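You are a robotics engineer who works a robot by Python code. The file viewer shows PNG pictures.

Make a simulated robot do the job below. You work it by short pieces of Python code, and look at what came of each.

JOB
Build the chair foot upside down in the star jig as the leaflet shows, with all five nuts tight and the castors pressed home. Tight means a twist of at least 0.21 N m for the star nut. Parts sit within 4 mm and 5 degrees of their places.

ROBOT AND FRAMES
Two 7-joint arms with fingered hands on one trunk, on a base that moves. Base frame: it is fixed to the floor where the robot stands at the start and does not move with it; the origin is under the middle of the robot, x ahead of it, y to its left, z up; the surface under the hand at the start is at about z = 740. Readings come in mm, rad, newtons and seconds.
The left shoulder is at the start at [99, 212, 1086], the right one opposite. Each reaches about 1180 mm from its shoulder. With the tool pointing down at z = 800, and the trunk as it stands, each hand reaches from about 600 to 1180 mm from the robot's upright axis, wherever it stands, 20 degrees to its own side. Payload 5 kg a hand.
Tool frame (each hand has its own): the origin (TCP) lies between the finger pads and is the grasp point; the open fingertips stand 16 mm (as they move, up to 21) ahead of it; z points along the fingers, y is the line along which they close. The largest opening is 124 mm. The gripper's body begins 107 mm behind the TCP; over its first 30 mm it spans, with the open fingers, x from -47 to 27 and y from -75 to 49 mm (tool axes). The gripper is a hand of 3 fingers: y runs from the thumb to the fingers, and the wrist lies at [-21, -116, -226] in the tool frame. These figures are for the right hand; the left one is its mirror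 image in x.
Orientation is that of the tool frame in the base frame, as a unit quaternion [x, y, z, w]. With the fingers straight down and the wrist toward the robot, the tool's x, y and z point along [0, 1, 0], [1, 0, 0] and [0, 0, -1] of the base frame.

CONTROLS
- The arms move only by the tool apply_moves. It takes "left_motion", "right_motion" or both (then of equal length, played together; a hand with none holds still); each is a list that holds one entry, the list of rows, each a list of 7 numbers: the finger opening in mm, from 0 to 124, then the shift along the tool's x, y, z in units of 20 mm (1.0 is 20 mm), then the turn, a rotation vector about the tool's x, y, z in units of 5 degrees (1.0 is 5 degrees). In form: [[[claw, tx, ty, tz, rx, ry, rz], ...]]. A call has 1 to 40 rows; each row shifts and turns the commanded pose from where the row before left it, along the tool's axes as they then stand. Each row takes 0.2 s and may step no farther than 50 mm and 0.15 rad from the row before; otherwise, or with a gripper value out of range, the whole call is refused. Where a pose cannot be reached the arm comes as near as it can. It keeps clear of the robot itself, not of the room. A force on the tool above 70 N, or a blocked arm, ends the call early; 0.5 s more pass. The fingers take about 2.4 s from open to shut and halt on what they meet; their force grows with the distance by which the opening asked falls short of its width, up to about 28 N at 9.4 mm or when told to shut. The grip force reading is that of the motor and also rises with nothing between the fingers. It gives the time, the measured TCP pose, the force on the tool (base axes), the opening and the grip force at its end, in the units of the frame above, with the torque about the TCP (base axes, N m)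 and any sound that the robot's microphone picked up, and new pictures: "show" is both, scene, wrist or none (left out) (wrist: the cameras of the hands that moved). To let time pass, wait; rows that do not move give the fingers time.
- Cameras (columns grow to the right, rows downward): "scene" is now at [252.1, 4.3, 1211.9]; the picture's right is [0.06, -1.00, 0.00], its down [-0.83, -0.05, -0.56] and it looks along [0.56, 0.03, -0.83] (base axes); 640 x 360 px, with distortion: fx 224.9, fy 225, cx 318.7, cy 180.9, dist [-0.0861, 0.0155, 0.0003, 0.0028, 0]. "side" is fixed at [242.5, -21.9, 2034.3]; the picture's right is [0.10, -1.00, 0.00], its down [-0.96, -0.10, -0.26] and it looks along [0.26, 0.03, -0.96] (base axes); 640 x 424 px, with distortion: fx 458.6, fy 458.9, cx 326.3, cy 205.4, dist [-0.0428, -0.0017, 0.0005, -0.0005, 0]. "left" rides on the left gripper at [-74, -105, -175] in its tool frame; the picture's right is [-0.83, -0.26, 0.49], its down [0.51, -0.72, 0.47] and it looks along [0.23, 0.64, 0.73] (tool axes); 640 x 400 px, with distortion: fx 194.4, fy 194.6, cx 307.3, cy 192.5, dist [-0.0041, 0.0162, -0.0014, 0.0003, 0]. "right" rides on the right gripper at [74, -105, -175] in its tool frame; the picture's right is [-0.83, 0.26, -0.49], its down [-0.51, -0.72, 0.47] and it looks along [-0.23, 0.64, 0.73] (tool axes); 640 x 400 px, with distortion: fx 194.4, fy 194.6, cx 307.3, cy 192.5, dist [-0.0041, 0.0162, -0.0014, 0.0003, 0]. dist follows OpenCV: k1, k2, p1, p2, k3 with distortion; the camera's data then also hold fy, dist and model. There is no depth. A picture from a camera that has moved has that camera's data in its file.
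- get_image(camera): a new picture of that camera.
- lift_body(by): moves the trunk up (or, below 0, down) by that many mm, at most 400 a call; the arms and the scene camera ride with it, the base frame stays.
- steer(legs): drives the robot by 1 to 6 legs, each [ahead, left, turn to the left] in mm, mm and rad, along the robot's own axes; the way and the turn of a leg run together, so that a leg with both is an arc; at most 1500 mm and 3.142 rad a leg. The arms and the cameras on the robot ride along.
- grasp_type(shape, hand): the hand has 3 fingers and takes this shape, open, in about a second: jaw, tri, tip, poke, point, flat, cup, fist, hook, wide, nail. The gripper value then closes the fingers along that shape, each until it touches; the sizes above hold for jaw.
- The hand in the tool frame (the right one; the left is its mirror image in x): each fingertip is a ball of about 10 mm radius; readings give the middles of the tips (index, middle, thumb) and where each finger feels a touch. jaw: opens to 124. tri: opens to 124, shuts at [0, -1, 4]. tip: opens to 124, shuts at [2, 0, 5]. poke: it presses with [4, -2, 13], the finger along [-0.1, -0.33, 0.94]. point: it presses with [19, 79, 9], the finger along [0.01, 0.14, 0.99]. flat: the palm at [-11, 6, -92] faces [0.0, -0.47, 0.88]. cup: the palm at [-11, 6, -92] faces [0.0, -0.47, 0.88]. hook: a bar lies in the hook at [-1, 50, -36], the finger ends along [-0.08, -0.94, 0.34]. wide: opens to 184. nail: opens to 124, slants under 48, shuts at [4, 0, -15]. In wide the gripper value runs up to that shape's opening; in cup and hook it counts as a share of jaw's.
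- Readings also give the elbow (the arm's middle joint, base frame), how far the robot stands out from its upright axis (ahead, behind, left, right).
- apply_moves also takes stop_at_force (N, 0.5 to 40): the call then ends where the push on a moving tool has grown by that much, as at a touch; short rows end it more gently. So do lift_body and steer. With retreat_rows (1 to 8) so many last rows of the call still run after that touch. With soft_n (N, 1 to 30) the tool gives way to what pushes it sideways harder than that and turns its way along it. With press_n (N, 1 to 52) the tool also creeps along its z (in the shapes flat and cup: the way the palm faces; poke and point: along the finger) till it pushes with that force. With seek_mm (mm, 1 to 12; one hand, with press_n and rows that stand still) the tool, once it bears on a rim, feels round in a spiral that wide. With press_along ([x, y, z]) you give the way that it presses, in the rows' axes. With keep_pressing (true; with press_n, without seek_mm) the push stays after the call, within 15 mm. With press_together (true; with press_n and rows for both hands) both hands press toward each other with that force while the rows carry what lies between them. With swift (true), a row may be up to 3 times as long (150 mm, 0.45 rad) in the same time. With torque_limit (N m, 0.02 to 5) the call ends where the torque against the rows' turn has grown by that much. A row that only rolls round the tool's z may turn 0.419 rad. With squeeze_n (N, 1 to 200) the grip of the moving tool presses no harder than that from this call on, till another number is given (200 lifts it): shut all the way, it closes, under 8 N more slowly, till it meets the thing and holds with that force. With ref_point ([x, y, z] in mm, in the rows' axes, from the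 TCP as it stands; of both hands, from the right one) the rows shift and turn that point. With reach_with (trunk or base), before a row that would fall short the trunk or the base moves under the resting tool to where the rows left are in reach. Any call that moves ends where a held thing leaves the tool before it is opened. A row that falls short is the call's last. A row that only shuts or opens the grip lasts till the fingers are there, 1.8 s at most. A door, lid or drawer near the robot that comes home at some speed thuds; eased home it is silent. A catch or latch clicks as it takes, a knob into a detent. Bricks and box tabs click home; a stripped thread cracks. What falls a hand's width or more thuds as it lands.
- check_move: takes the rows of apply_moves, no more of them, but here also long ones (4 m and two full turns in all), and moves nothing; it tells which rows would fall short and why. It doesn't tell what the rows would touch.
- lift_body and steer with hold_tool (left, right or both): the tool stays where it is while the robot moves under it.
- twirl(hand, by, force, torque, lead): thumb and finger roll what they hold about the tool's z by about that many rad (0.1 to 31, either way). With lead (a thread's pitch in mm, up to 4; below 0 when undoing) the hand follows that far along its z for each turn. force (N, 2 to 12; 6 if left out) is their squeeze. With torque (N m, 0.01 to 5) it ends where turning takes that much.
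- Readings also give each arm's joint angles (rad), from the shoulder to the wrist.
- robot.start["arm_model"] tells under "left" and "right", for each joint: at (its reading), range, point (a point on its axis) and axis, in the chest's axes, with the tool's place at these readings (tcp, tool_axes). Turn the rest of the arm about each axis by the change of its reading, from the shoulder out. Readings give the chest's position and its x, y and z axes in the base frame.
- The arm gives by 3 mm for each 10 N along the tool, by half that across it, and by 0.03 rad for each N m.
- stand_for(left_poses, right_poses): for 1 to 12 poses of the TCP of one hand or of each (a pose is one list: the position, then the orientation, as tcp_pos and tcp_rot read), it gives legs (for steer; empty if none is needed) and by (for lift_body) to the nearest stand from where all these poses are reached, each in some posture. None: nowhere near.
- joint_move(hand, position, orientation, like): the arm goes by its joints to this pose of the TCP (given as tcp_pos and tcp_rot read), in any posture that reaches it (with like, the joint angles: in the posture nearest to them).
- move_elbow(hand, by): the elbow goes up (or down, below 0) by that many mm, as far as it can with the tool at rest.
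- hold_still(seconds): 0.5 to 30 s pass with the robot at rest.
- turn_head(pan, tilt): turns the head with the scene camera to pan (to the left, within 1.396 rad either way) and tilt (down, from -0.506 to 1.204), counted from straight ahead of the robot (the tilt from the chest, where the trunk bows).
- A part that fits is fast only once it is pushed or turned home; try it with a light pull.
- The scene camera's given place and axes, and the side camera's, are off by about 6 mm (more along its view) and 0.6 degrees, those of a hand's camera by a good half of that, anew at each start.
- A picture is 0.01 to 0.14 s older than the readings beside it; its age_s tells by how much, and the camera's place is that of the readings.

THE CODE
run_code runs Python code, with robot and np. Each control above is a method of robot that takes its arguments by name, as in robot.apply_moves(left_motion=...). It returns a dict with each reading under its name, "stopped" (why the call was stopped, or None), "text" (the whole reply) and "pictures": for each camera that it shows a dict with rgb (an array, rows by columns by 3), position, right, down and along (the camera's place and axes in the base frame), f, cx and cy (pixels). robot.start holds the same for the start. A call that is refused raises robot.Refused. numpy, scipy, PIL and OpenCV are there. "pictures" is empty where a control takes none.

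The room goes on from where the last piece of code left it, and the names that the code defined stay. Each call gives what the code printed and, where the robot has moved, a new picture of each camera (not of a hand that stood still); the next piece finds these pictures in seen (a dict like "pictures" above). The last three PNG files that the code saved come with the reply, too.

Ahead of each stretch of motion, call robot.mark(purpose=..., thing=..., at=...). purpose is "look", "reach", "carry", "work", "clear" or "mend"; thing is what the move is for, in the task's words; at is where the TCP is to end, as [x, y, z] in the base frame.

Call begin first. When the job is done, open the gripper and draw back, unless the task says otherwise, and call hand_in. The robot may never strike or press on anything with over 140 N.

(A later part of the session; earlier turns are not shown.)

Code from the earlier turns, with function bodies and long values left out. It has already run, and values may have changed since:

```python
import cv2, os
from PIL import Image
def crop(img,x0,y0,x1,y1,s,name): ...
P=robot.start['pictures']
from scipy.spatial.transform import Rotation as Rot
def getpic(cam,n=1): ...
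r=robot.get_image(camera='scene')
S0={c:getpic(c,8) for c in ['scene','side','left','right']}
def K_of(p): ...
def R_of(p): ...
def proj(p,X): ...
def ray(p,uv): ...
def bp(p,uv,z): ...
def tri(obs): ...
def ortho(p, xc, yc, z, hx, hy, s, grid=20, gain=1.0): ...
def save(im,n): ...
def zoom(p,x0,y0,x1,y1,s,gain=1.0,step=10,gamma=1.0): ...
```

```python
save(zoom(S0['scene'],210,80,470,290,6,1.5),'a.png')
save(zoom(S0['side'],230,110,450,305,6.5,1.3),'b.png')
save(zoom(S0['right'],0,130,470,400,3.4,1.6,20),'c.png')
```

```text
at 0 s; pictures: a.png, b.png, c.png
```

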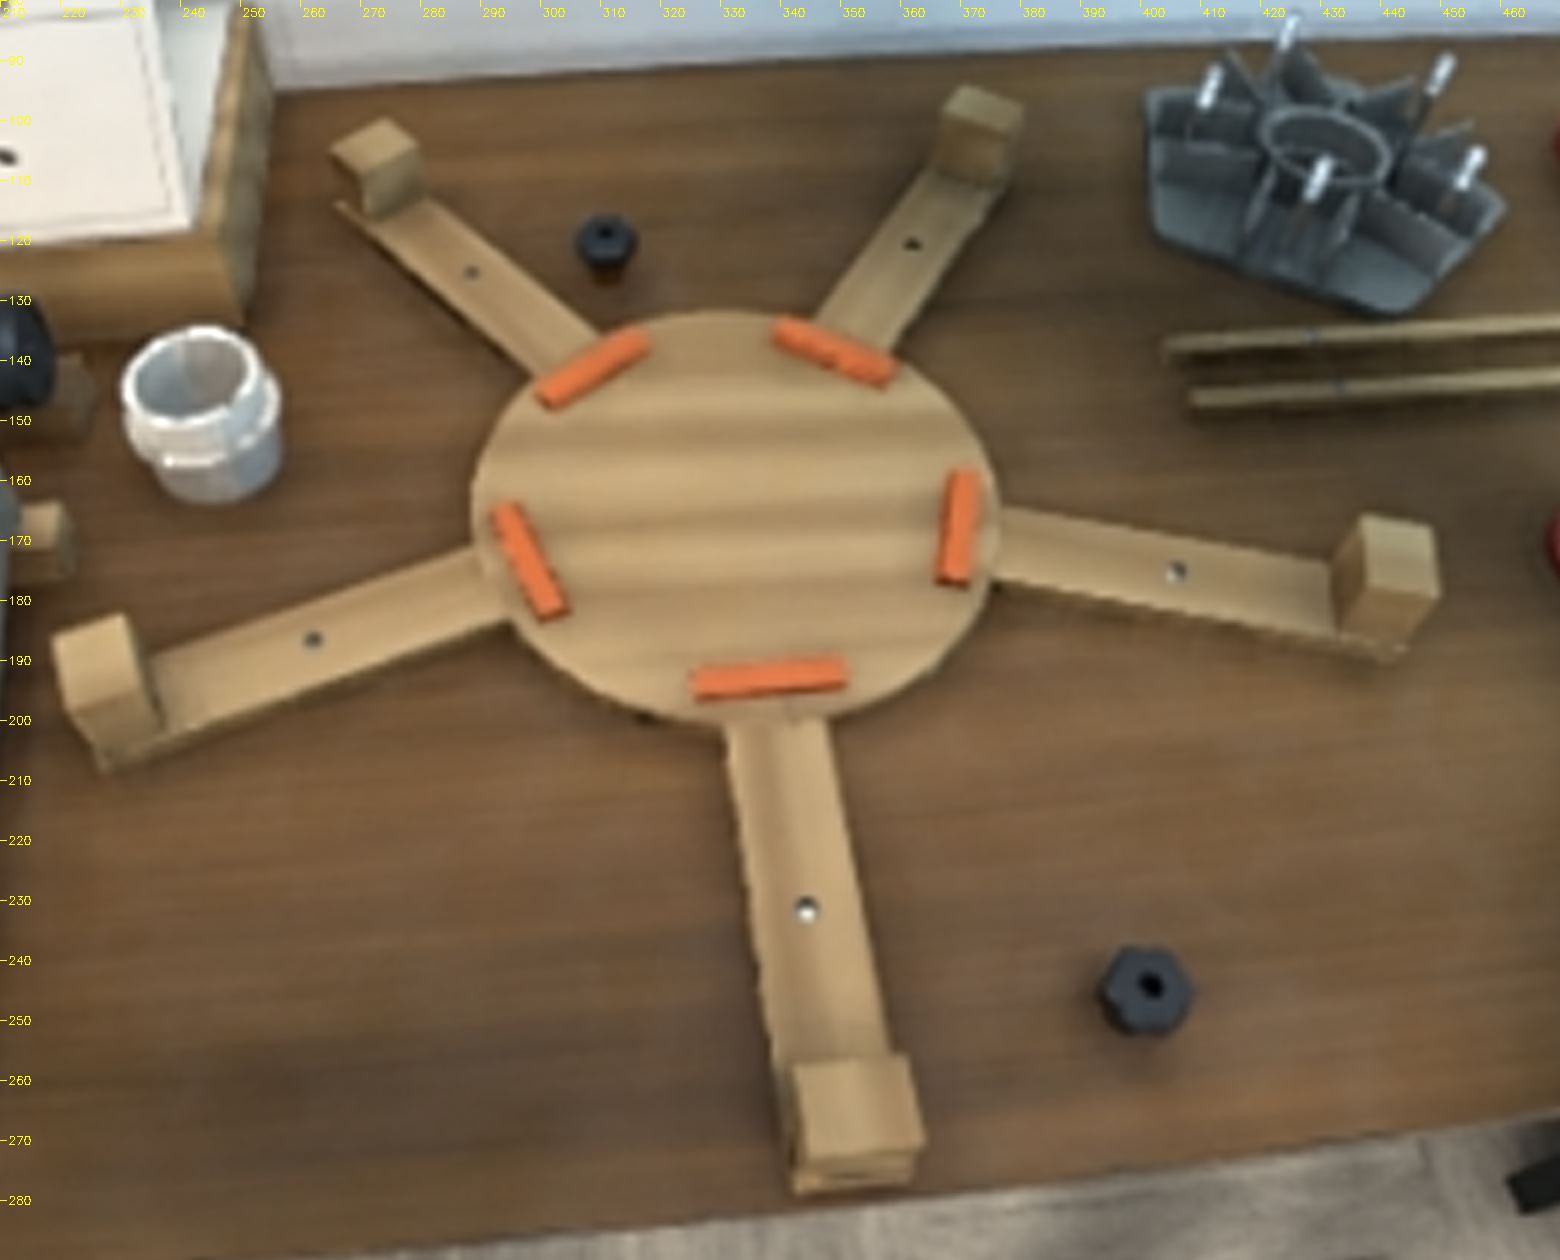

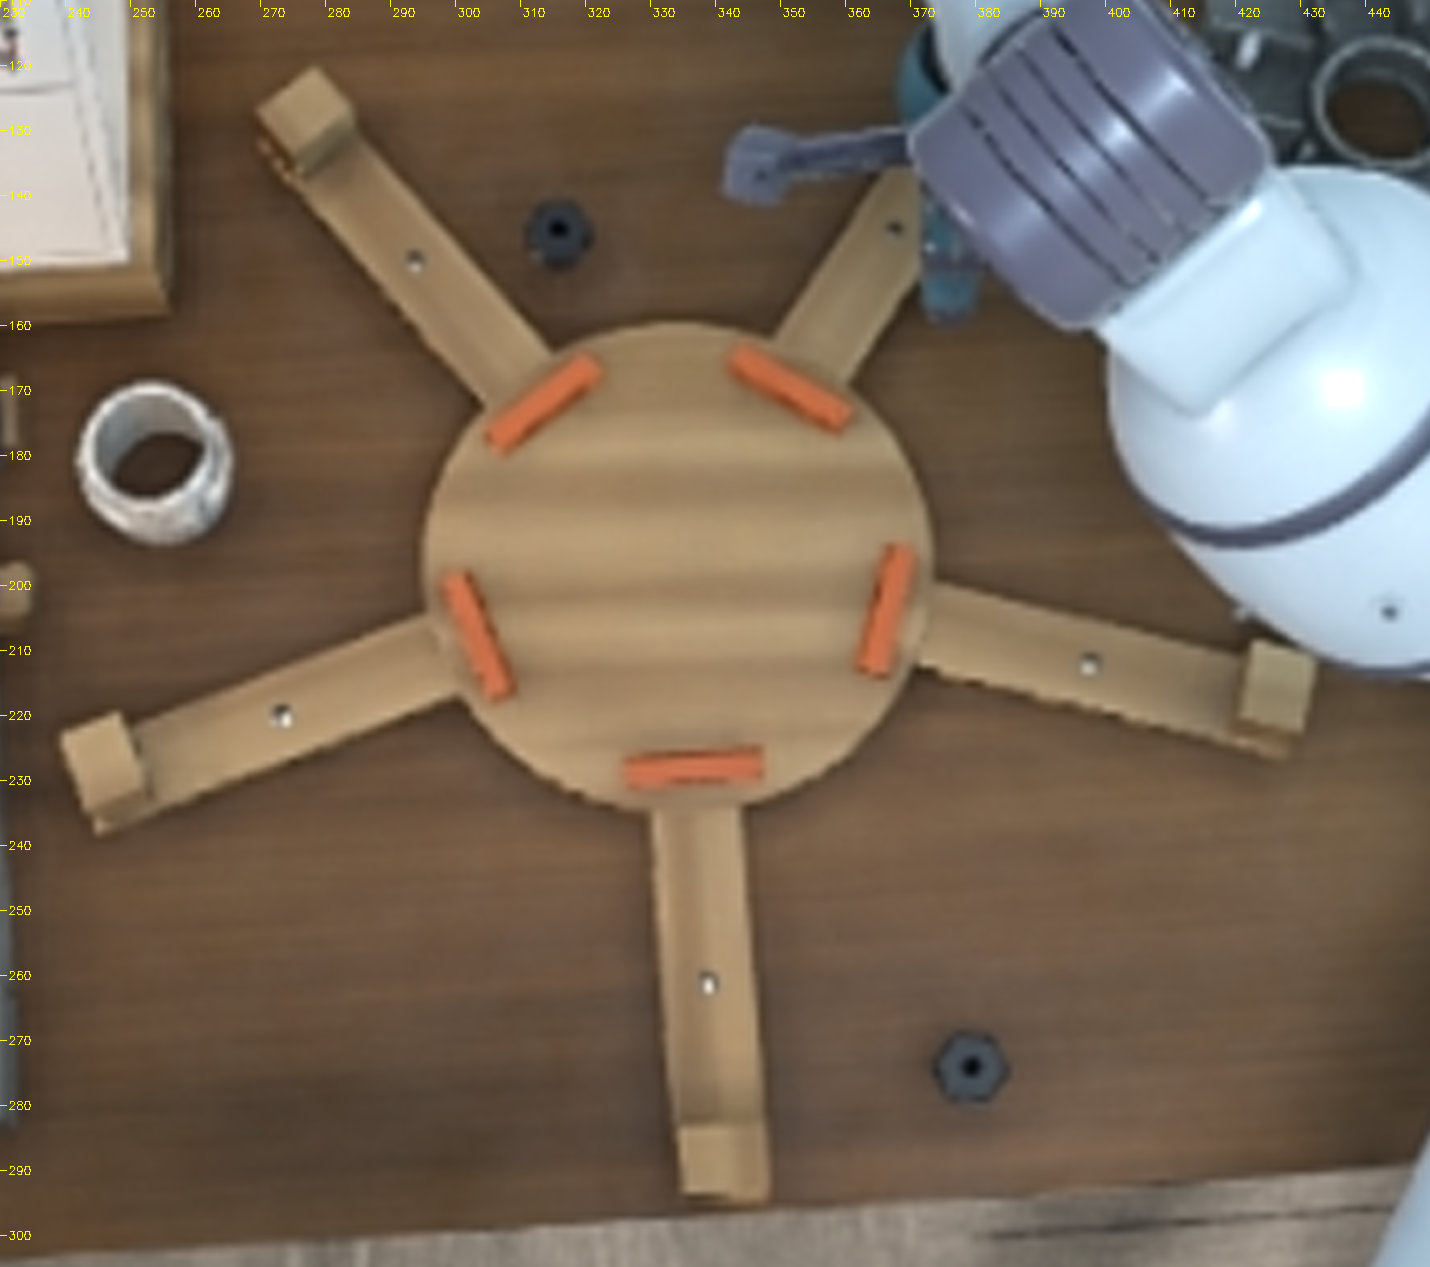

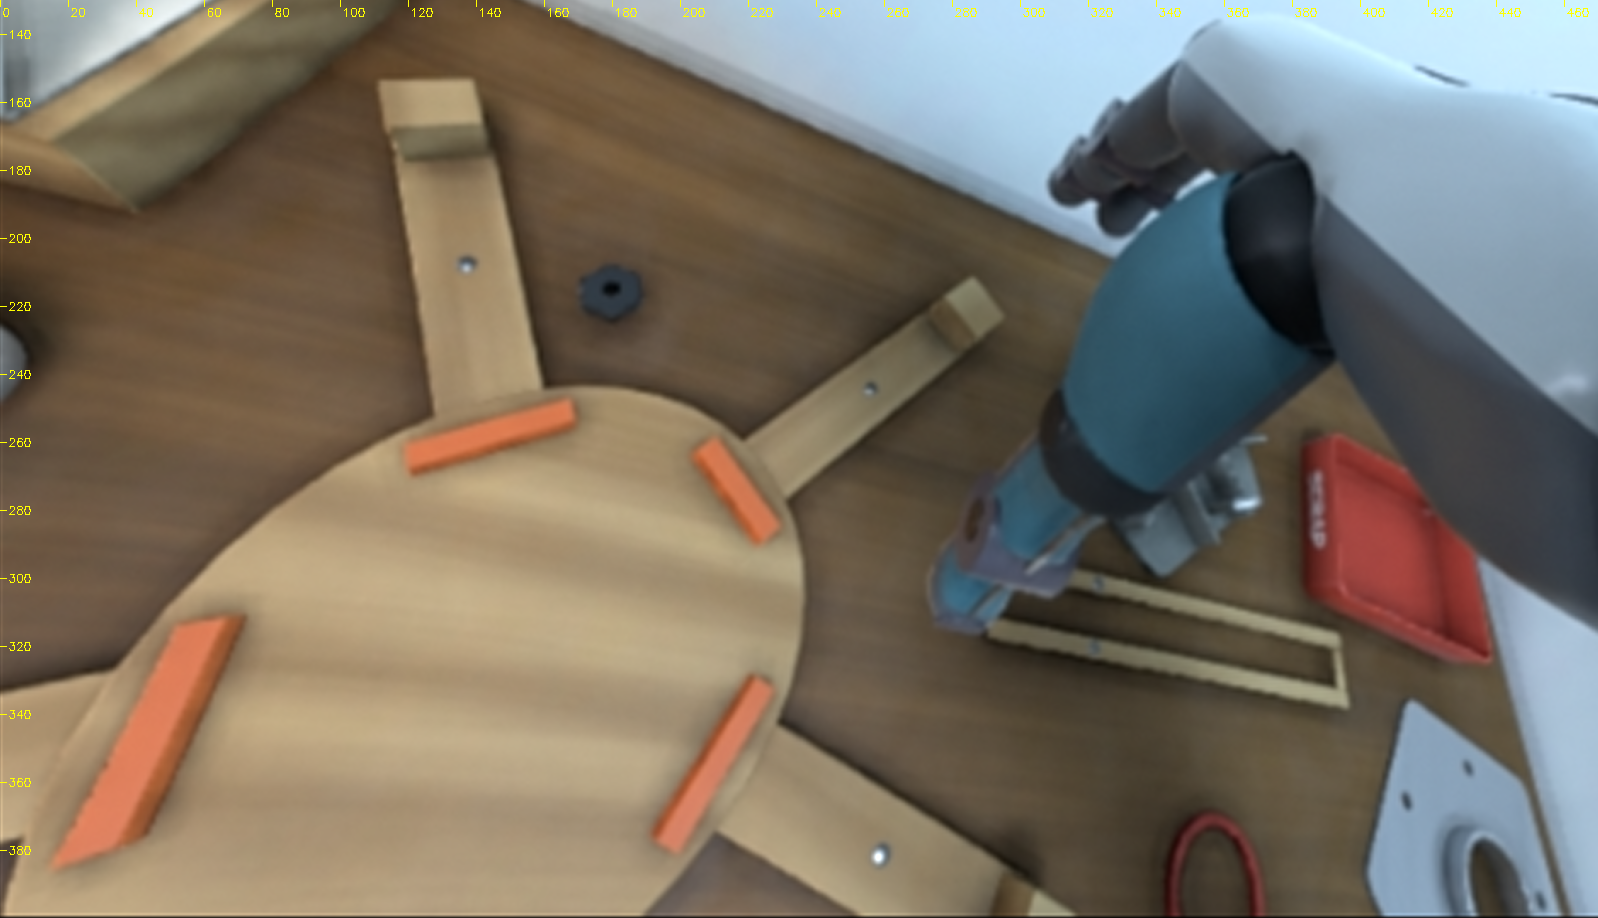

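```python
save(zoom(S0['left'],290,110,640,400,4.3,1.5,20),'a.png')
save(zoom(S0['side'],85,155,280,300,7.5,1.3),'b.png')
save(zoom(S0['left'],400,0,640,215,6,1.5,10),'c.png')
```

```text
at 0 s; pictures: a.png, b.png, c.png
```

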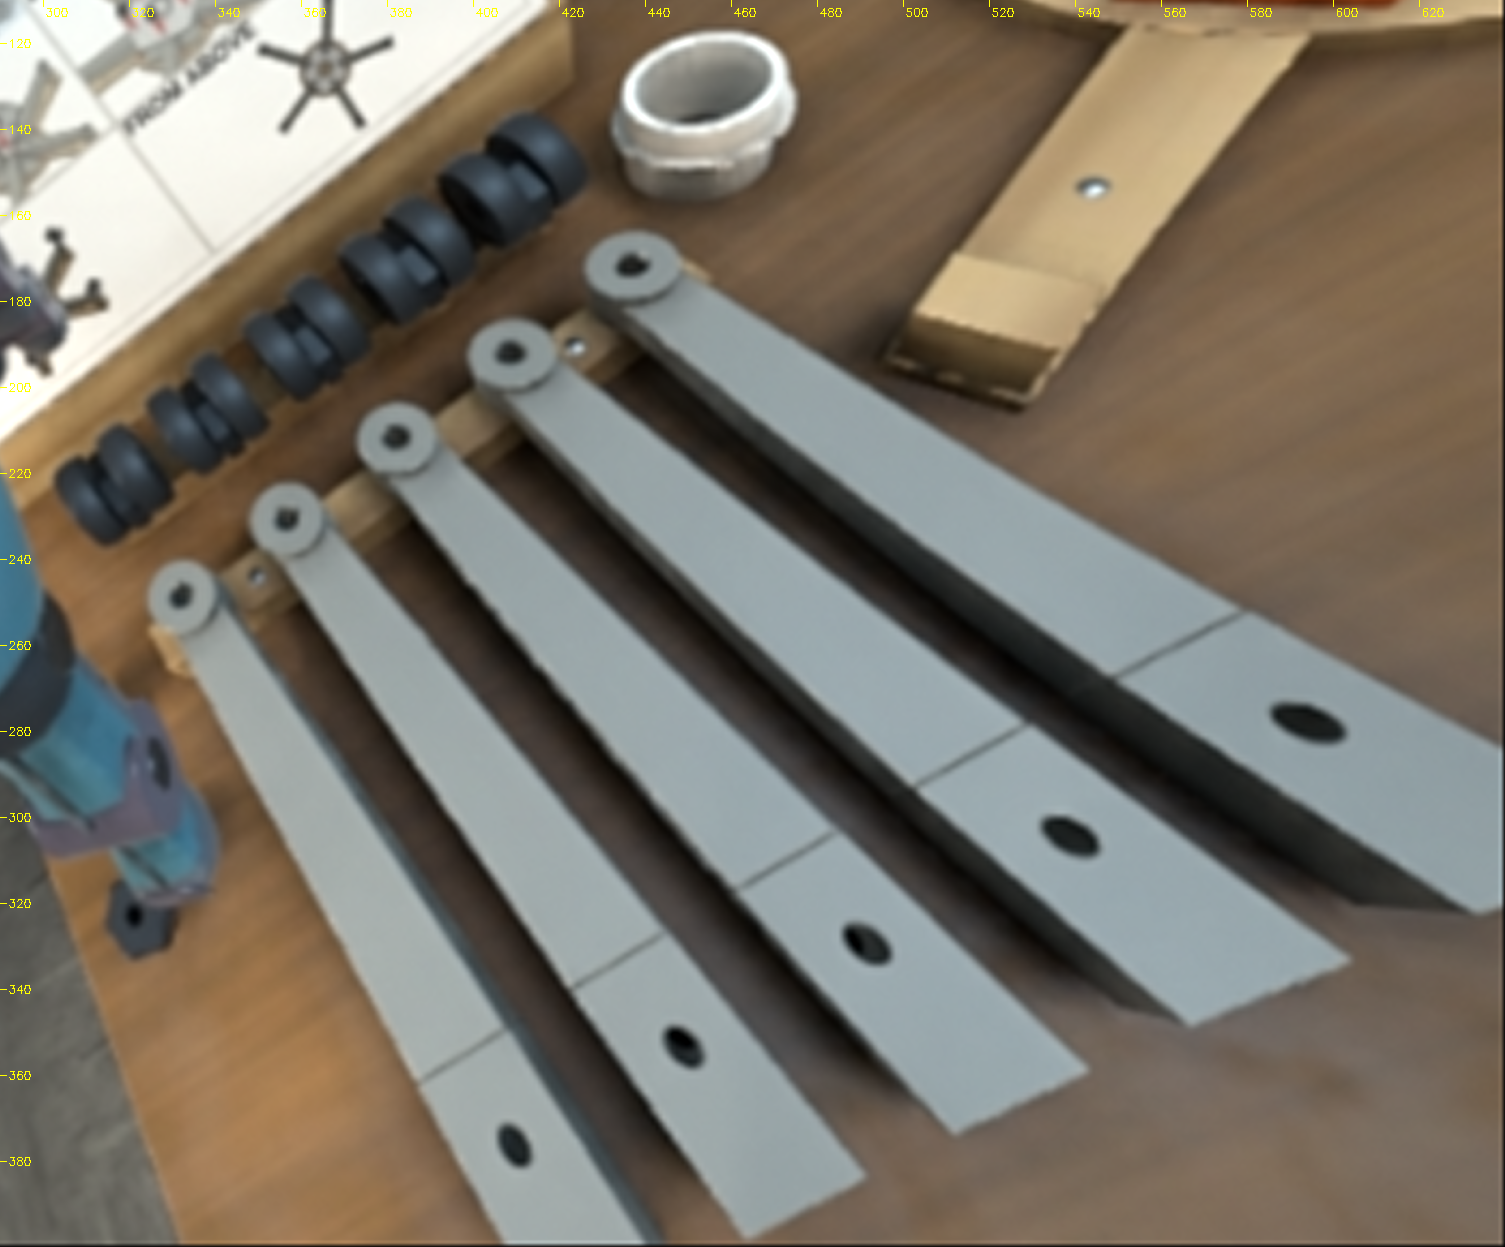

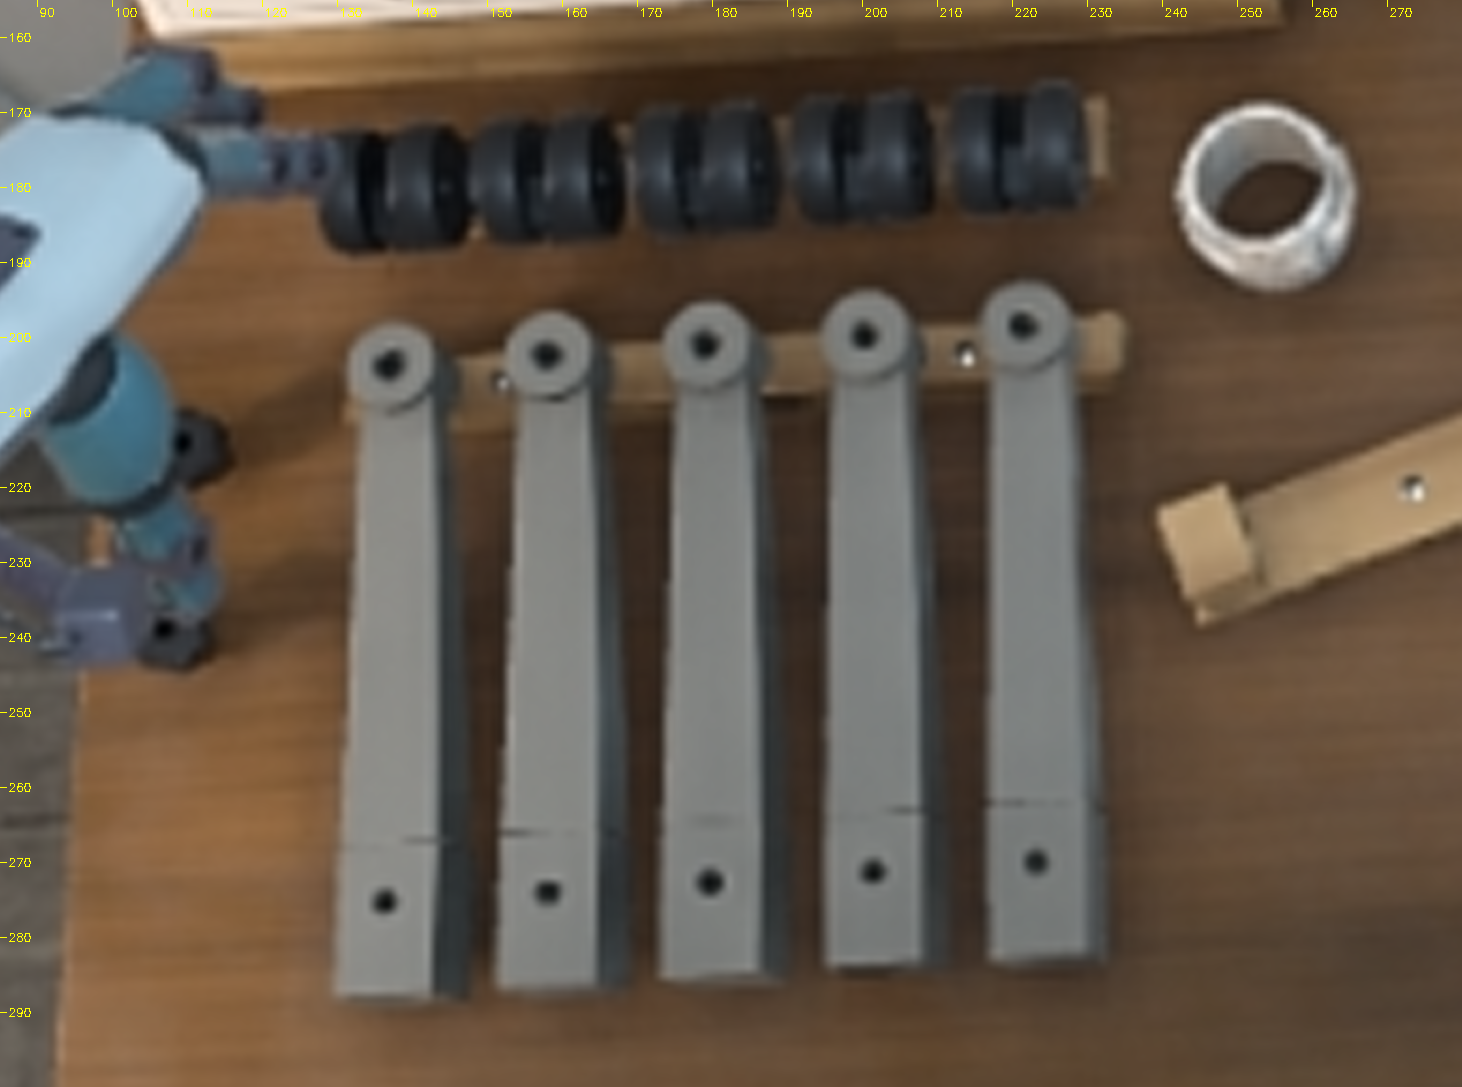

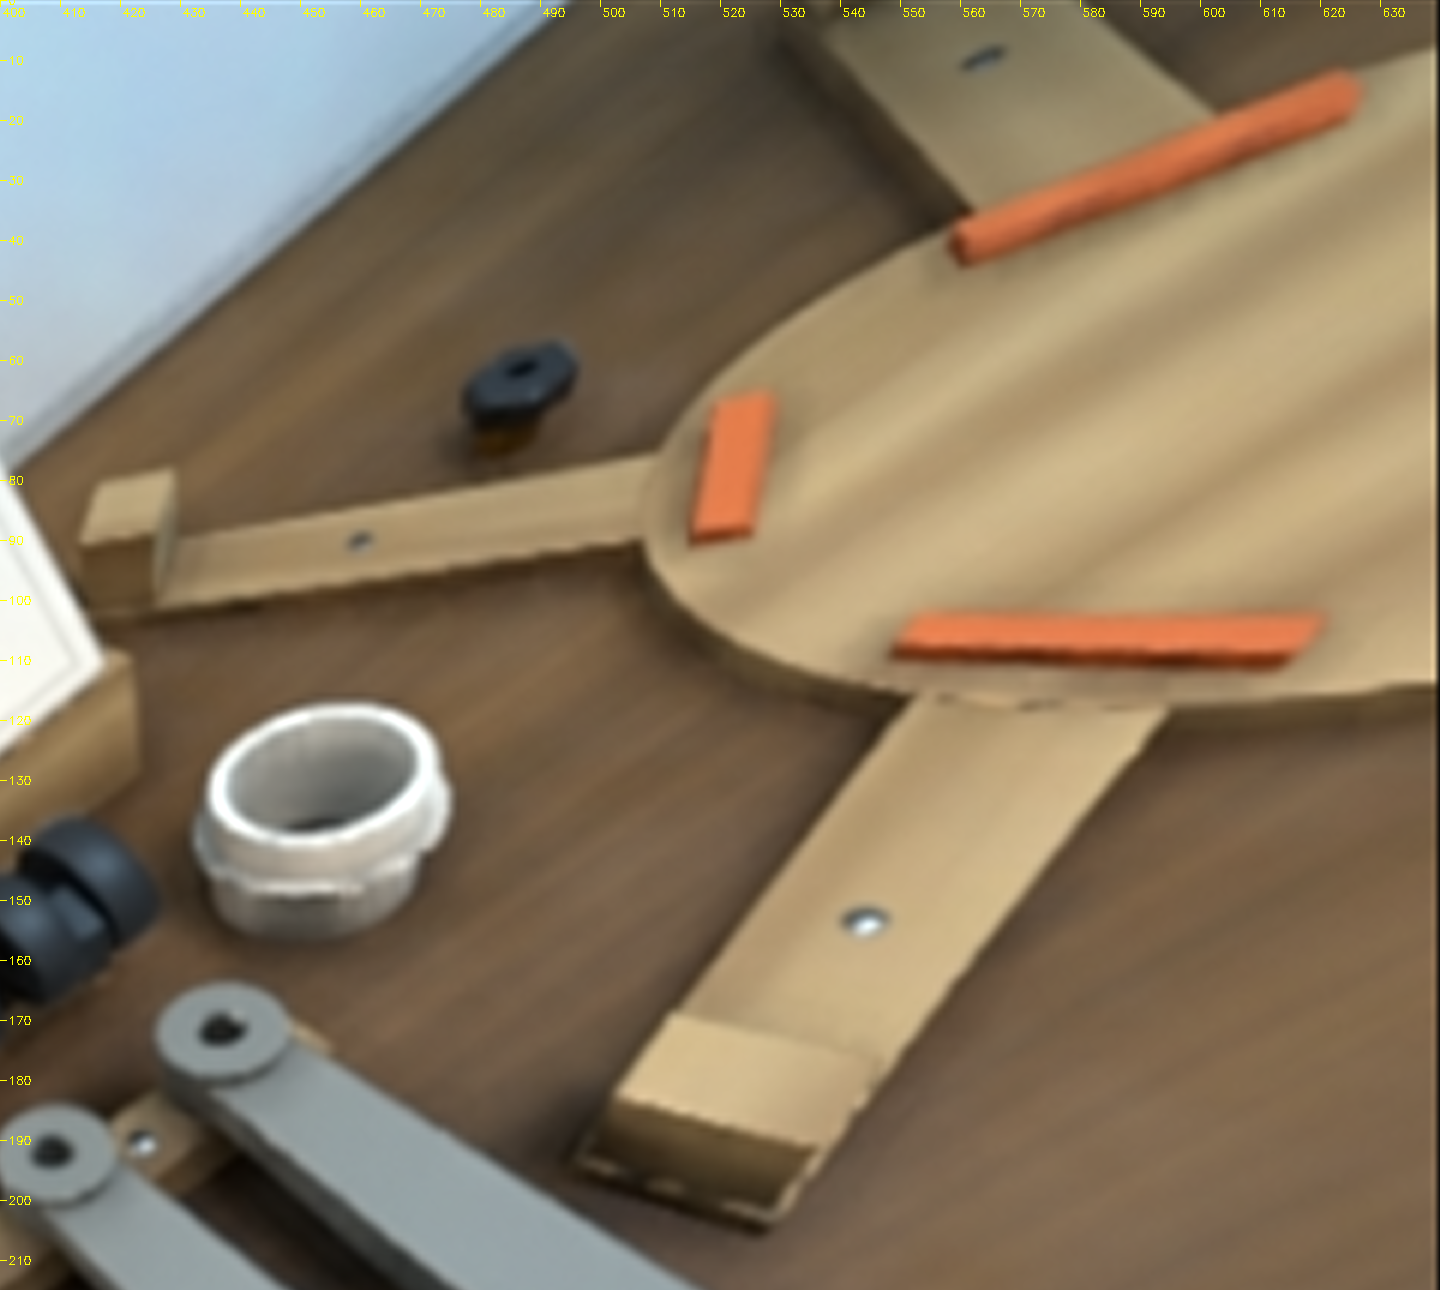

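```python
from scipy.optimize import least_squares
def blob(p,uv,r=4,dark=True,it=3):
    g=p.get('f32',p['rgb']).astype(np.float32).mean(2)
    u,v=uv; s=4
    for i in range(it):
        us=u+np.arange(-r*s,r*s+1)/s; vs=v+np.arange(-r*s,r*s+1)/s
        U,V=np.meshgrid(us,vs); w=cv2.remap(g,U.astype(np.float32),V.astype(np.float32),cv2.INTER_LINEAR)
        rr=np.hypot(U-u,V-v); bg=np.median(w[(rr>r*.8)&(rr<=r)])
        d=(bg-w) if dark else (w-bg)
        d[rr>r]=0; m=d.max(); d=np.clip(d-.3*m,0,.4*m)
        u=(d*U).sum()/d.sum(); v=(d*V).sum()/d.sum()
    return np.array([u,v])
VIEWS={}; OBS=[]
def addview(name,cam,p): VIEWS[name]=(cam,p)
def ob(view,name,uv,sig=.35,r=None,dark=True):
    uv=np.array(uv,float)
    if r:
        u2=blob(VIEWS[view][1],uv,r,dark)
        if np.linalg.norm(u2-uv)>1.5: print('moved',view,name,uv,u2.round(1))
        uv=u2
    OBS[:]=[o for o in OBS if not(o[0]==view and o[1]==name)]
    OBS.append((view,name,uv,sig))
for c in S0: addview(c+'0',c,S0[c])
for n,uv in dict(J0=(344.3,231.5),J1=(406,175.3),J2=(362,120.7),J3=(288.7,125.3),J4=(262.2,186.5),NA=(310.8,118.7),NB=(401.8,244.2)).items(): ob('scene0',n,uv)
for n,uv in dict(J0=(338.9,261.4),J1=(397.7,212),J2=(367.7,145.1),J3=(293.8,150),J4=(273.4,219.8),NA=(315.8,145.2),NB=(379.4,274),R0=(213.8,202.1),R1=(151.9,205.9),NC=(107,238.9),ND=(109.3,213.9)).items(): ob('side0',n,uv)
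for n,uv in dict(J3=(137.4,207.9),J2=(255.9,244.4),J1=(258.8,381.5),NA=(179.7,215)).items(): ob('right0',n,uv)
for n,uv in dict(J4=(544.2,153.5),J3=(460,90.2),J2=(563.8,9.7),NA=(486.8,61.3),R0=(423.6,190.5),R1=(349.6,244),NC=(321.2,323)).items(): ob('left0',n,uv)
ob('scene0','NC',(68.8,208.7),.5); ob('scene0','ND',(83.7,183.9),.5)
for i,uv in enumerate([(437,171.6),(408.6,191.9),(382.1,211.6),(356.5,230.5),(332.1,248.6)]): ob('left0','Lc%d'%i,uv,.25,6)
for i,uv in enumerate([(594.2,278.1),(538.8,304.4),(491.6,329.5),(448.8,353.5),(409.5,376.5)]): ob('left0','Ls%d'%i,uv,.25,[12,10,9,8,8][i])
for i,uv in enumerate([(221.3,198.5),(200.2,199.8),(179,201),(157.9,202.3),(136.7,203.7)]): ob('side0','Lc%d'%i,uv,.2,4)
for i,uv in enumerate([(223.1,269.9),(201.4,271.3),(179.7,272.6),(157.9,273.9),(136.3,275.3)]): ob('side0','Ls%d'%i,uv,.2,4)
for i,uv in enumerate([(202.6,160.1),(179.1,162.3),(155.8,164.4),(132.8,166.6),(110.6,168.8)]): ob('scene0','Lc%d'%i,uv,.2,4)
for i,uv in enumerate([(188.1,242.8),(159.6,244.6),(132.1,246.4),(105.1,248.1),(78.8,249.9)]): ob('scene0','Ls%d'%i,uv,.2,4.5)
for i,uv in enumerate([(549.9,179.8),(569.8,199.9),(558.6,222.8),(531.1,216.1),(526.1,189.1)]): ob('side0','P%d'%i,uv,.2,4)
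ob('right0','P0',(431.8,355.9),.3,4); ob('right0','P4',(413.5,365.6),.3,4.5)
for i,uv in enumerate([(425.5,83.7),(451,90.3),(456,105.5),(430.7,107.2),(412.7,92)]): ob('scene0','H%d'%i,uv,.6)
for i,uv in {0:(442.1,99.3),1:(467.1,112.1),2:(463.4,136.6),4:(422.6,115.9)}.items(): ob('side0','H%d'%i,uv,.6)
CAMS=['scene','side','left','right']
CAL={c:np.zeros(6) for c in CAMS}
def cor(p,cam,c=None):
    c=CAL[cam] if c is None else c
    R=R_of(p); q=dict(p)
    R2=Rot.from_rotvec(c[3:]).as_matrix().T@R
    q['position']=np.array(p['position'])+R.T@c[:3]
    q['right'],q['down'],q['along']=R2
    return q
def V(name): return cor(VIEWS[name][1],VIEWS[name][0])
PRI={'scene':[4,4,7,.007,.007,.007],'side':[4,4,8,.007,.007,.007],'left':[2,2,4,.004,.004,.004],'right':[2,2,4,.004,.004,.004]}
def samez(names,s=.2): return lambda X:[(X[n][2]-np.mean([X[m][2] for m in names]))/s for n in names]
def penta(names,s=.2):
    def f(X):
        Z=np.array([X[n][0]+1j*X[n][1] for n in names]); c=Z.mean(); k=np.arange(5)
        best=None
        for sg in(1,-1):
            w=np.exp(sg*2j*np.pi*k/5); a=((Z-c)/w).mean(); e=Z-c-a*w
            if best is None or abs(e).sum()<abs(best).sum(): best=e
        return list(best.real/s)+list(best.imag/s)+samez(names,s)(X)
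    return f
def pfit(names,X=None):
    X=X or PT
    Z=np.array([X[n][0]+1j*X[n][1] for n in names]); c=Z.mean()
    return np.round([c.real,c.imag,np.mean([X[n][2] for n in names])],2),round(abs(Z-c).mean(),2),np.degrees(np.angle(Z-c)).round(2)
CONS={'J':penta(['J%d'%i for i in range(5)]),'P':penta(['P%d'%i for i in range(5)]),'H':penta(['H%d'%i for i in range(5)]),
 'Lc':samez(['Lc%d'%i for i in range(5)]),'Ls':samez(['Ls%d'%i for i in range(5)]),'N':samez(['NA','NB','NC','ND'])}
PT={}
def ba(verbose=True):
    names=sorted(set(o[1] for o in OBS))
    for n in names:
        if n not in PT:
            os_=[(V(o[0]),o[2]) for o in OBS if o[1]==n]
            PT[n]=tri(os_)[0] if len(os_)>1 else bp(os_[0][0],os_[0][1],770)
    byv={}
    for o in OBS: byv.setdefault(o[0],[]).append(o)
    vn=list(byv); idx={n:i for i,n in enumerate(names)}
    nv=len(vn)
    x0=np.concatenate([CAL[c] for c in CAMS]+[np.zeros(6*nv)]+[PT[n] for n in names])
    def res(x,rep=False):
        r=[]; XX=x[24+6*nv:].reshape(-1,3); X={n:XX[i] for n,i in idx.items()}
        for j,v in enumerate(vn):
            cam,p=VIEWS[v]; k=CAMS.index(cam); dv=x[24+6*j:30+6*j]
            q=cor(p,cam,x[6*k:6*k+6]+dv); L=byv[v]
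            e=proj(q,XX[[idx[o[1]] for o in L]])-np.array([o[2] for o in L])
            if rep:
                print(v,'rms %.2f'%np.sqrt((e**2).mean()),dv[:3].round(1),(dv[3:]*1e3).round(1),[(o[1],ee.round(1).tolist()) for o,ee in zip(L,e) if np.abs(ee).max()>max(.8,2*o[3])])
            r.append((e/np.array([o[3] for o in L])[:,None]).ravel())
            r.append(dv/(np.array([.3,.3,.3,.0007,.0007,.0007])*(.05 if cam=='side' else 1)))
        for k,c in enumerate(CAMS): r.append(x[6*k:6*k+6]/PRI[c])
        for f in CONS.values(): r.append(np.array(f(X),float))
        r.append((XX.ravel()-x0[24+6*nv:])/500)
        return np.concatenate(r)
    sc=np.concatenate([[1,1,1,.002,.002,.002]]*(4+nv)+[np.ones(3*len(names))])
    s=least_squares(res,x0,x_scale=sc,loss='soft_l1',f_scale=2.,max_nfev=40)
    for k,c in enumerate(CAMS): CAL[c]=s.x[6*k:6*k+6].copy()
    for n,i in idx.items(): PT[n]=s.x[24+6*nv+3*i:27+6*nv+3*i].copy()
    global SD
    C=np.linalg.pinv(s.jac.T@s.jac); sd=np.sqrt(np.diag(C)); SD={n:sd[24+6*nv+3*i:27+6*nv+3*i] for n,i in idx.items()}
    if verbose:
        res(s.x,True)
        for k,c in enumerate(CAMS): print(c,CAL[c][:3].round(1),np.degrees(CAL[c][3:]).round(2),'sd',sd[6*k:6*k+3].round(1),np.degrees(sd[6*k+3:6*k+6]).round(2))
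np.set_printoptions(suppress=True,linewidth=160)
ba()
for n in sorted(PT): print(n,PT[n].round(1),SD[n].round(1))
for k in 'JPH': print(k,pfit([k+str(i) for i in range(5)]))
```

```text
scene0 rms 0.21 [-0.  0.  0.] [ 0.  -0.  -0.1] []
side0 rms 0.11 [-0. -0. -0.] [0. 0. 0.] []
right0 rms 0.09 [ 0.  0. -0.] [-0. -0. -0.] []
left0 rms 0.07 [ 0. -0.  0.] [-0.  0.  0.] []
scene [-1.8  1.2  5.9] [ 0.3  -0.1  -0.34] sd [2.  2.1 2.6] [0.17 0.13 0.13]
side [-0.5 -2.5 -3.4] [0.15 0.02 0.1 ] sd [3.1 3.5 4.8] [0.16 0.14 0.13]
left [ 0.1 -0.2  1.4] [-0.03  0.05  0.02] sd [1.7 1.7 2.8] [0.14 0.16 0.13]
right [ 0.4  0.7 -2.9] [-0.03 -0.06 -0.04] sd [1.7 1.7 3. ] [0.2  0.19 0.14]
H0 [ 949.7 -303.7  796.7] [4.6 3.7 4.3]
H1 [ 915.5 -378.9  796.7] [4.5 4.1 4.3]
H2 [ 833.5 -369.7  796.8] [4.1 4.  4.3]
H3 [ 816.9 -288.8  796.7] [4.  3.6 4.3]
H4 [ 888.7 -248.   796.7] [4.3 3.4 4.3]
J0 [440.1 -37.9 747. ] [2.2 2.1 3.7]
J1 [ 599.4 -195.6  747. ] [2.6 2.7 3.7]
J2 [798.9 -92.9 747. ] [3.3 2.4 3.7]
J3 [762.7 128.4 747. ] [3.1 1.8 3.7]
J4 [541.  162.4 747. ] [2.4 1.6 3.7]
Lc0 [578.2 310.3 793.3] [2.5 1.7 3.5]
Lc1 [568.7 369.6 793.3] [2.5 1.8 3.5]
Lc2 [558.9 429.  793.3] [2.5 2.  3.5]
Lc3 [548.9 488.4 793.3] [2.5 2.2 3.5]
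Lc4 [539.3 547.7 793.3] [2.5 2.4 3.5]
Ls0 [380.2 277.8 775.9] [2.2 1.7 3.5]
Ls1 [370.5 337.2 776. ] [2.2 1.8 3.5]
Ls2 [360.8 396.6 776. ] [2.2 1.9 3.5]
Ls3 [351.1 455.9 776. ] [2.2 2.1 3.5]
Ls4 [341.4 515.3 776. ] [2.3 2.3 3.5]
NA [777.8  62.5 764. ] [3.1 1.9 3.7]
NB [ 412.2 -152.9  764. ] [2.3 2.6 3.7]
NC [435.1 626.2 764. ] [2.5 3.  3.7]
ND [507.9 635.7 764. ] [2.7 3.1 3.7]
P0 [ 747.  -650.2  739.4] [3.6 5.3 4.5]
P1 [ 688.9 -708.9  739.4] [3.5 5.6 4.5]
P2 [ 615.1 -671.8  739.4] [3.2 5.4 4.5]
P3 [ 627.6 -590.2  739.4] [3.2 4.9 4.5]
P4 [ 709.1 -576.8  739.4] [3.4 4.9 4.5]
R0 [574.1 339.5 759.2] [2.6 1.8 4.1]
R1 [545.4 518.2 759. ] [3.  2.7 5.7]
J (array([628.42,  -7.13, 747.02]), np.float64(190.77), array([-170.73,  -98.74,  -26.71,   45.26,  117.28]))
P (array([ 677.53, -639.61,  739.37]), np.float64(70.26), array([  -8.7 ,  -80.7 , -152.7 ,  135.3 ,   63.28]))
H (array([ 880.88, -317.82,  796.74]), np.float64(70.23), array([  11.58,  -60.44, -132.42,  155.57,   83.57]))
at 0 s; pictures: none, as the robot has not moved
```

```python
def dist_c(a,b,d,s=.15): return lambda X:[(np.linalg.norm((X[a]-X[b])[:2])-d)/s]
def circ(c,r,z,n=72):
    t=np.linspace(0,2*np.pi,n+1); return np.stack([c[0]+r*np.cos(t),c[1]+r*np.sin(t),z+0*t],-1)
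def over(p,curves,X=None,half=40,s=None,gain=1.5,box=None,size=700,gamma=1.0,alpha=.6):
    if box is None:
        u,v=proj(p,X); box=(int(u-half),int(v-half),int(u+half),int(v+half))
    x0,y0,x1,y1=box; s=s or size/(x1-x0)
    im=zoom(p,x0,y0,x1,y1,s,gain,10 if s>4 else 20,gamma); ov=im.copy()
    cols=[(255,0,0),(0,255,0),(0,200,255),(255,0,255),(255,255,0),(255,128,0)]
    for i,c in enumerate(curves):
        col=cols[i%6]
        if isinstance(c,tuple): c,k=c; col=cols[k]
        uv=(proj(p,np.atleast_2d(c))-[x0,y0])*s
        if np.isnan(uv).any(): continue
        if len(uv)==1: cv2.drawMarker(ov,tuple(np.round(uv[0]).astype(int).tolist()),col,cv2.MARKER_CROSS,10,1)
        else: cv2.polylines(ov,[np.round(uv*16).astype(np.int32)],False,col,1,cv2.LINE_AA,4)
    return cv2.addWeighted(ov,alpha,im,1-alpha,0)
def hcat(L):
    h=max(i.shape[0] for i in L); return np.hstack([np.pad(i,((0,h-i.shape[0]),(0,4),(0,0))) for i in L])
def vcat(L):
    w=max(i.shape[1] for i in L); return np.vstack([np.pad(i,((0,4),(0,w-i.shape[1]),(0,0))) for i in L])
def pol(c,r,a,z,t=0):
    a=np.radians(a); return np.array([c[0]+r*np.cos(a)-t*np.sin(a),c[1]+r*np.sin(a)+t*np.cos(a),z])
print('hub tube',tri([(V('scene0'),(431,104)),(V('side0'),(443.1,125.4))]))
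print('sleeve top',tri([(V('scene0'),(241.8,142.6)),(V('side0'),(252.8,178.4)),(V('left0'),(454,128.8))]))
HC=np.array([880.9,-317.8])
cur=[circ(HC,33,775),circ(HC,29,775)]
cur+=[(np.array([pol(HC,88/np.cos(np.pi/5),11.57+36+72*k,741) for k in range(6)]),2)]
for k in range(5):
    a=11.57+72*k
    cur+=[(np.array([pol(HC,70,a,741),pol(HC,70,a,796.7)]),3)]
    for t in(-20,20): cur+=[(np.array([pol(HC,27,a,770,t),pol(HC,85,a,770,t),pol(HC,85,a,741,t)]),4)]
save(hcat([over(V(v),cur,[*HC,760],36,gain=2.2,size=780) for v in['scene0','side0']]),'a.png')
save(hcat([over(V(v),[],[*HC,760],36,gain=2.2,size=780) for v in['scene0','side0']]),'b.png')
```

```text
hub tube (array([ 879.68891919, -316.71478516,  764.56000052]), [array([-0.2, -0.1]), array([0.2, 0.1])])
sleeve top (array([646.53764373, 230.26580361, 788.1010401 ]), [array([0., 0.]), array([0.1, 0.3]), array([-0.6, -0.2])])
at 0 s; pictures: a.png, b.png
```

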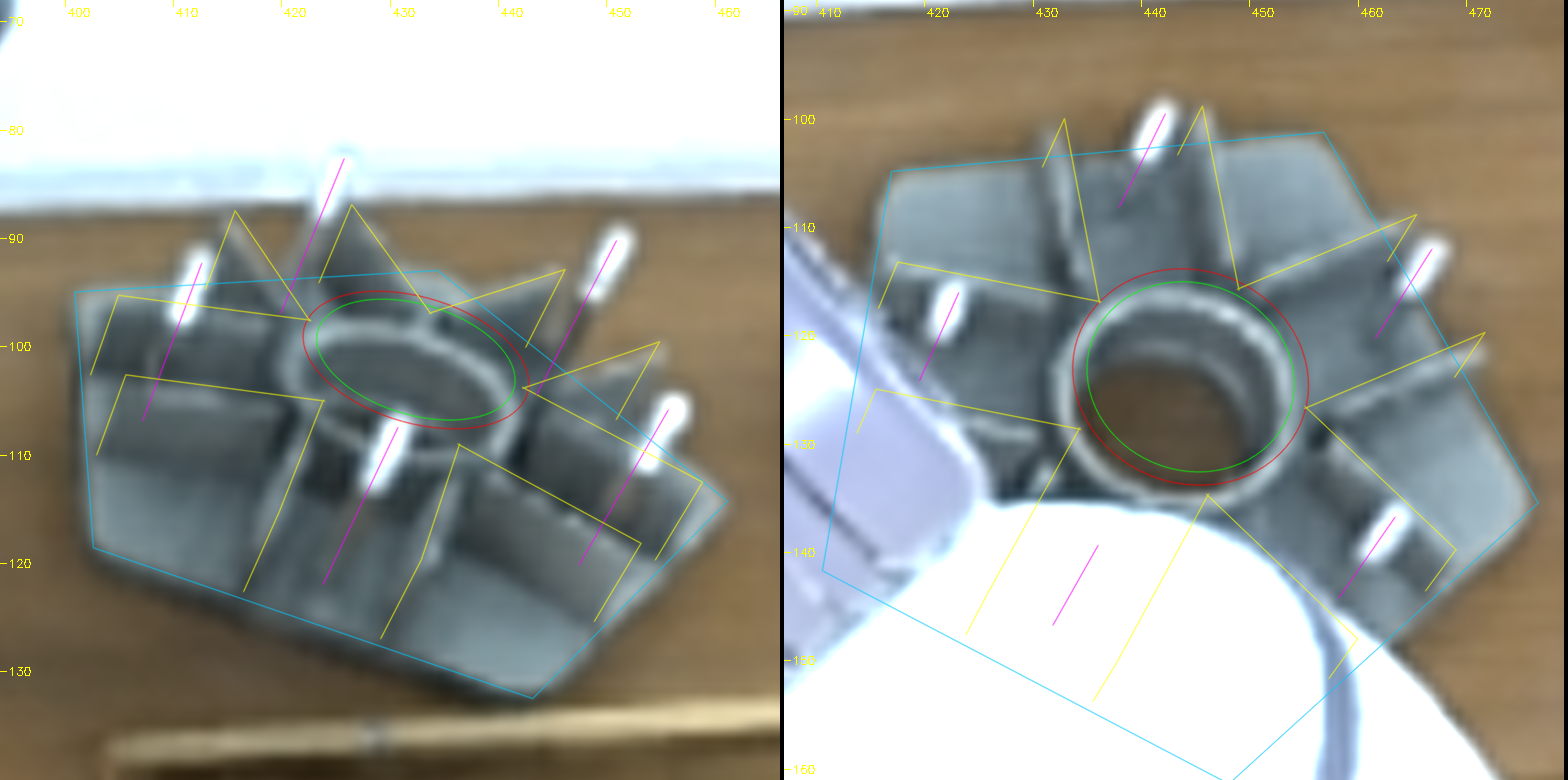

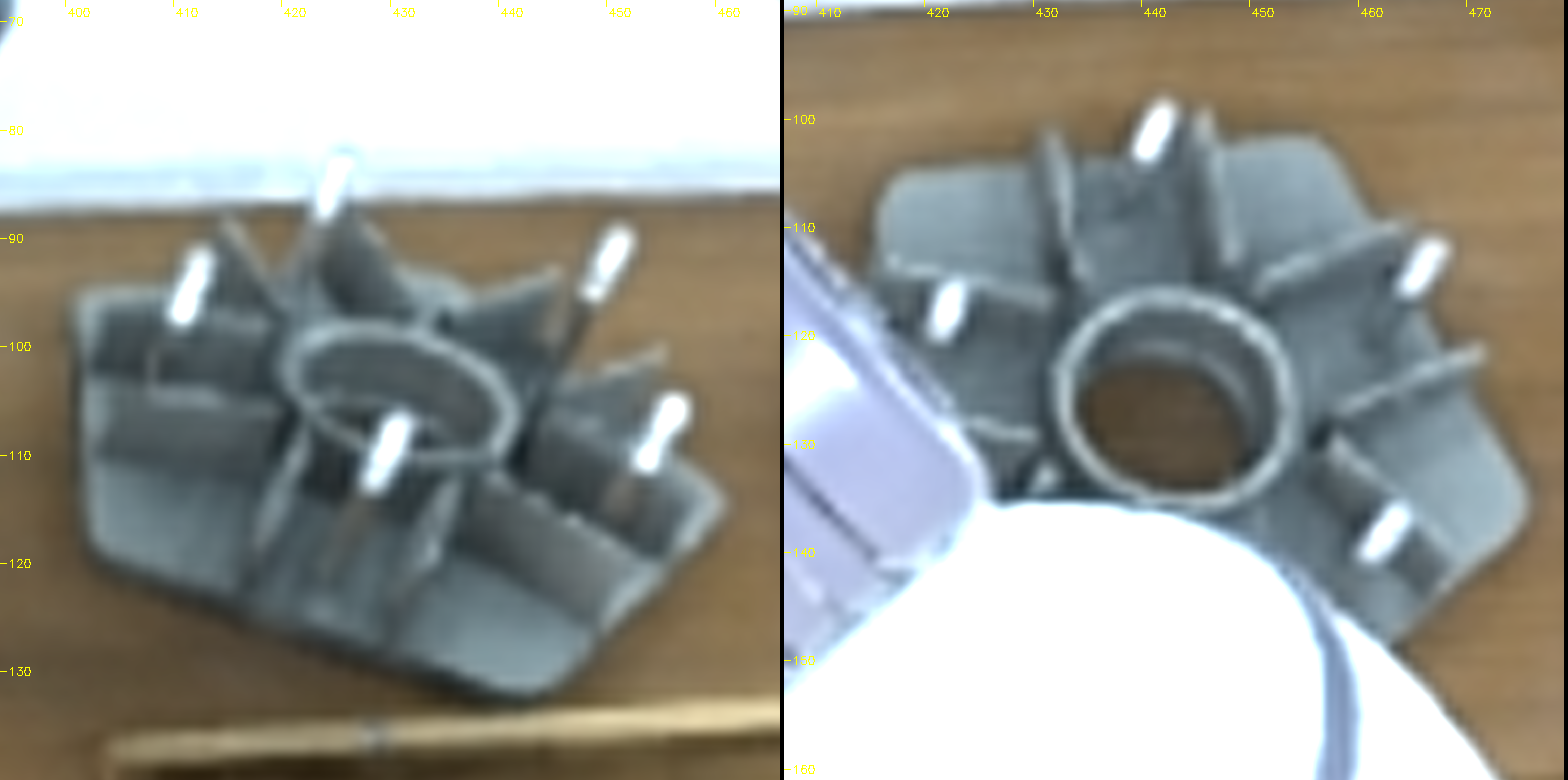

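```python
def hubcur(C,a0,z0,ro=34.5,ri=30.5,ht=28,hr=28,tw=21,r0=34,r1=86,ap=87):
    cur=[circ(C,ro,z0+ht),circ(C,ri,z0+ht)]
    cur+=[(np.array([pol(C,ap/np.cos(np.pi/5),a0+36+72*k,z0+5) for k in range(6)]),2)]
    for k in range(5):
        a=a0+72*k
        cur+=[(np.array([pol(C,70,a,z0+5),pol(C,70,a,z0+60)]),3)]
        for t in(-tw,tw): cur+=[(np.array([pol(C,r0,a,z0+hr,t),pol(C,r1,a,z0+hr,t),pol(C,r1,a,z0+5,t)]),4)]
    return cur
cur=hubcur(HC,11.57,737)
A=hcat([over(V(v),cur,[*HC,760],36,gain=2.2,size=520) for v in['scene0','side0','right0']])
SC=np.array([646.5,230.3])
cur=[circ(SC,30,788),circ(SC,25,788),circ(SC,34.5,770),circ(SC,30,737)]
B=hcat([over(V(v),cur,[*SC,765],h,gain=1.1,size=520) for v,h in[('scene0',20),('side0',18),('left0',28)]])
save(vcat([A,B]),'a.png')
RC=bp(V('scene0'),(481.6,173.4),741); print(RC)
cur=[circ(RC,37,740),circ(RC,31,740)]
A=hcat([over(V(v),cur,RC,h,gain=2,size=520) for v,h in[('scene0',22),('right0',32)]])
PC=np.array([677.5,-639.6])
cur=[circ(PC,35,755),circ(PC,31,755),circ(PC,35,740),np.array([pol(PC,87/np.cos(np.pi/5),-8.7+36+72*k,740) for k in range(6)])]
B=hcat([over(V(v),cur,[*PC,745],h,gain=1.3,size=640) for v,h in[('side0',40),('right0',45)]])
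save(vcat([A,B]),'b.png')
JC=np.array([628.4,-7.1]); JA=-26.73
cur=[circ(JC,113,747)]
for k in range(5):
    a=JA+72*k
    cur+=[(np.array([pol(JC,r,a,753,t) for r,t in[(89,-30),(99,-30),(99,30),(89,30),(89,-30)]]),1)]
    cur+=[(np.array([pol(JC,r,a,768,t) for r,t in[(256,-17),(284,-17),(284,17),(256,17),(256,-17)]]),2)]
save(vcat([hcat([over(V('scene0'),cur,box=(210,85,460,290),s=3.3),over(V('left0'),cur,box=(400,0,640,215),s=3.1)]),over(V('right0'),cur,box=(0,140,330,400),s=2.8)]),'c.png')
```

```text
[ 624.45285779 -407.19883734  741.        ]
at 0 s; pictures: a.png, b.png, c.png
```

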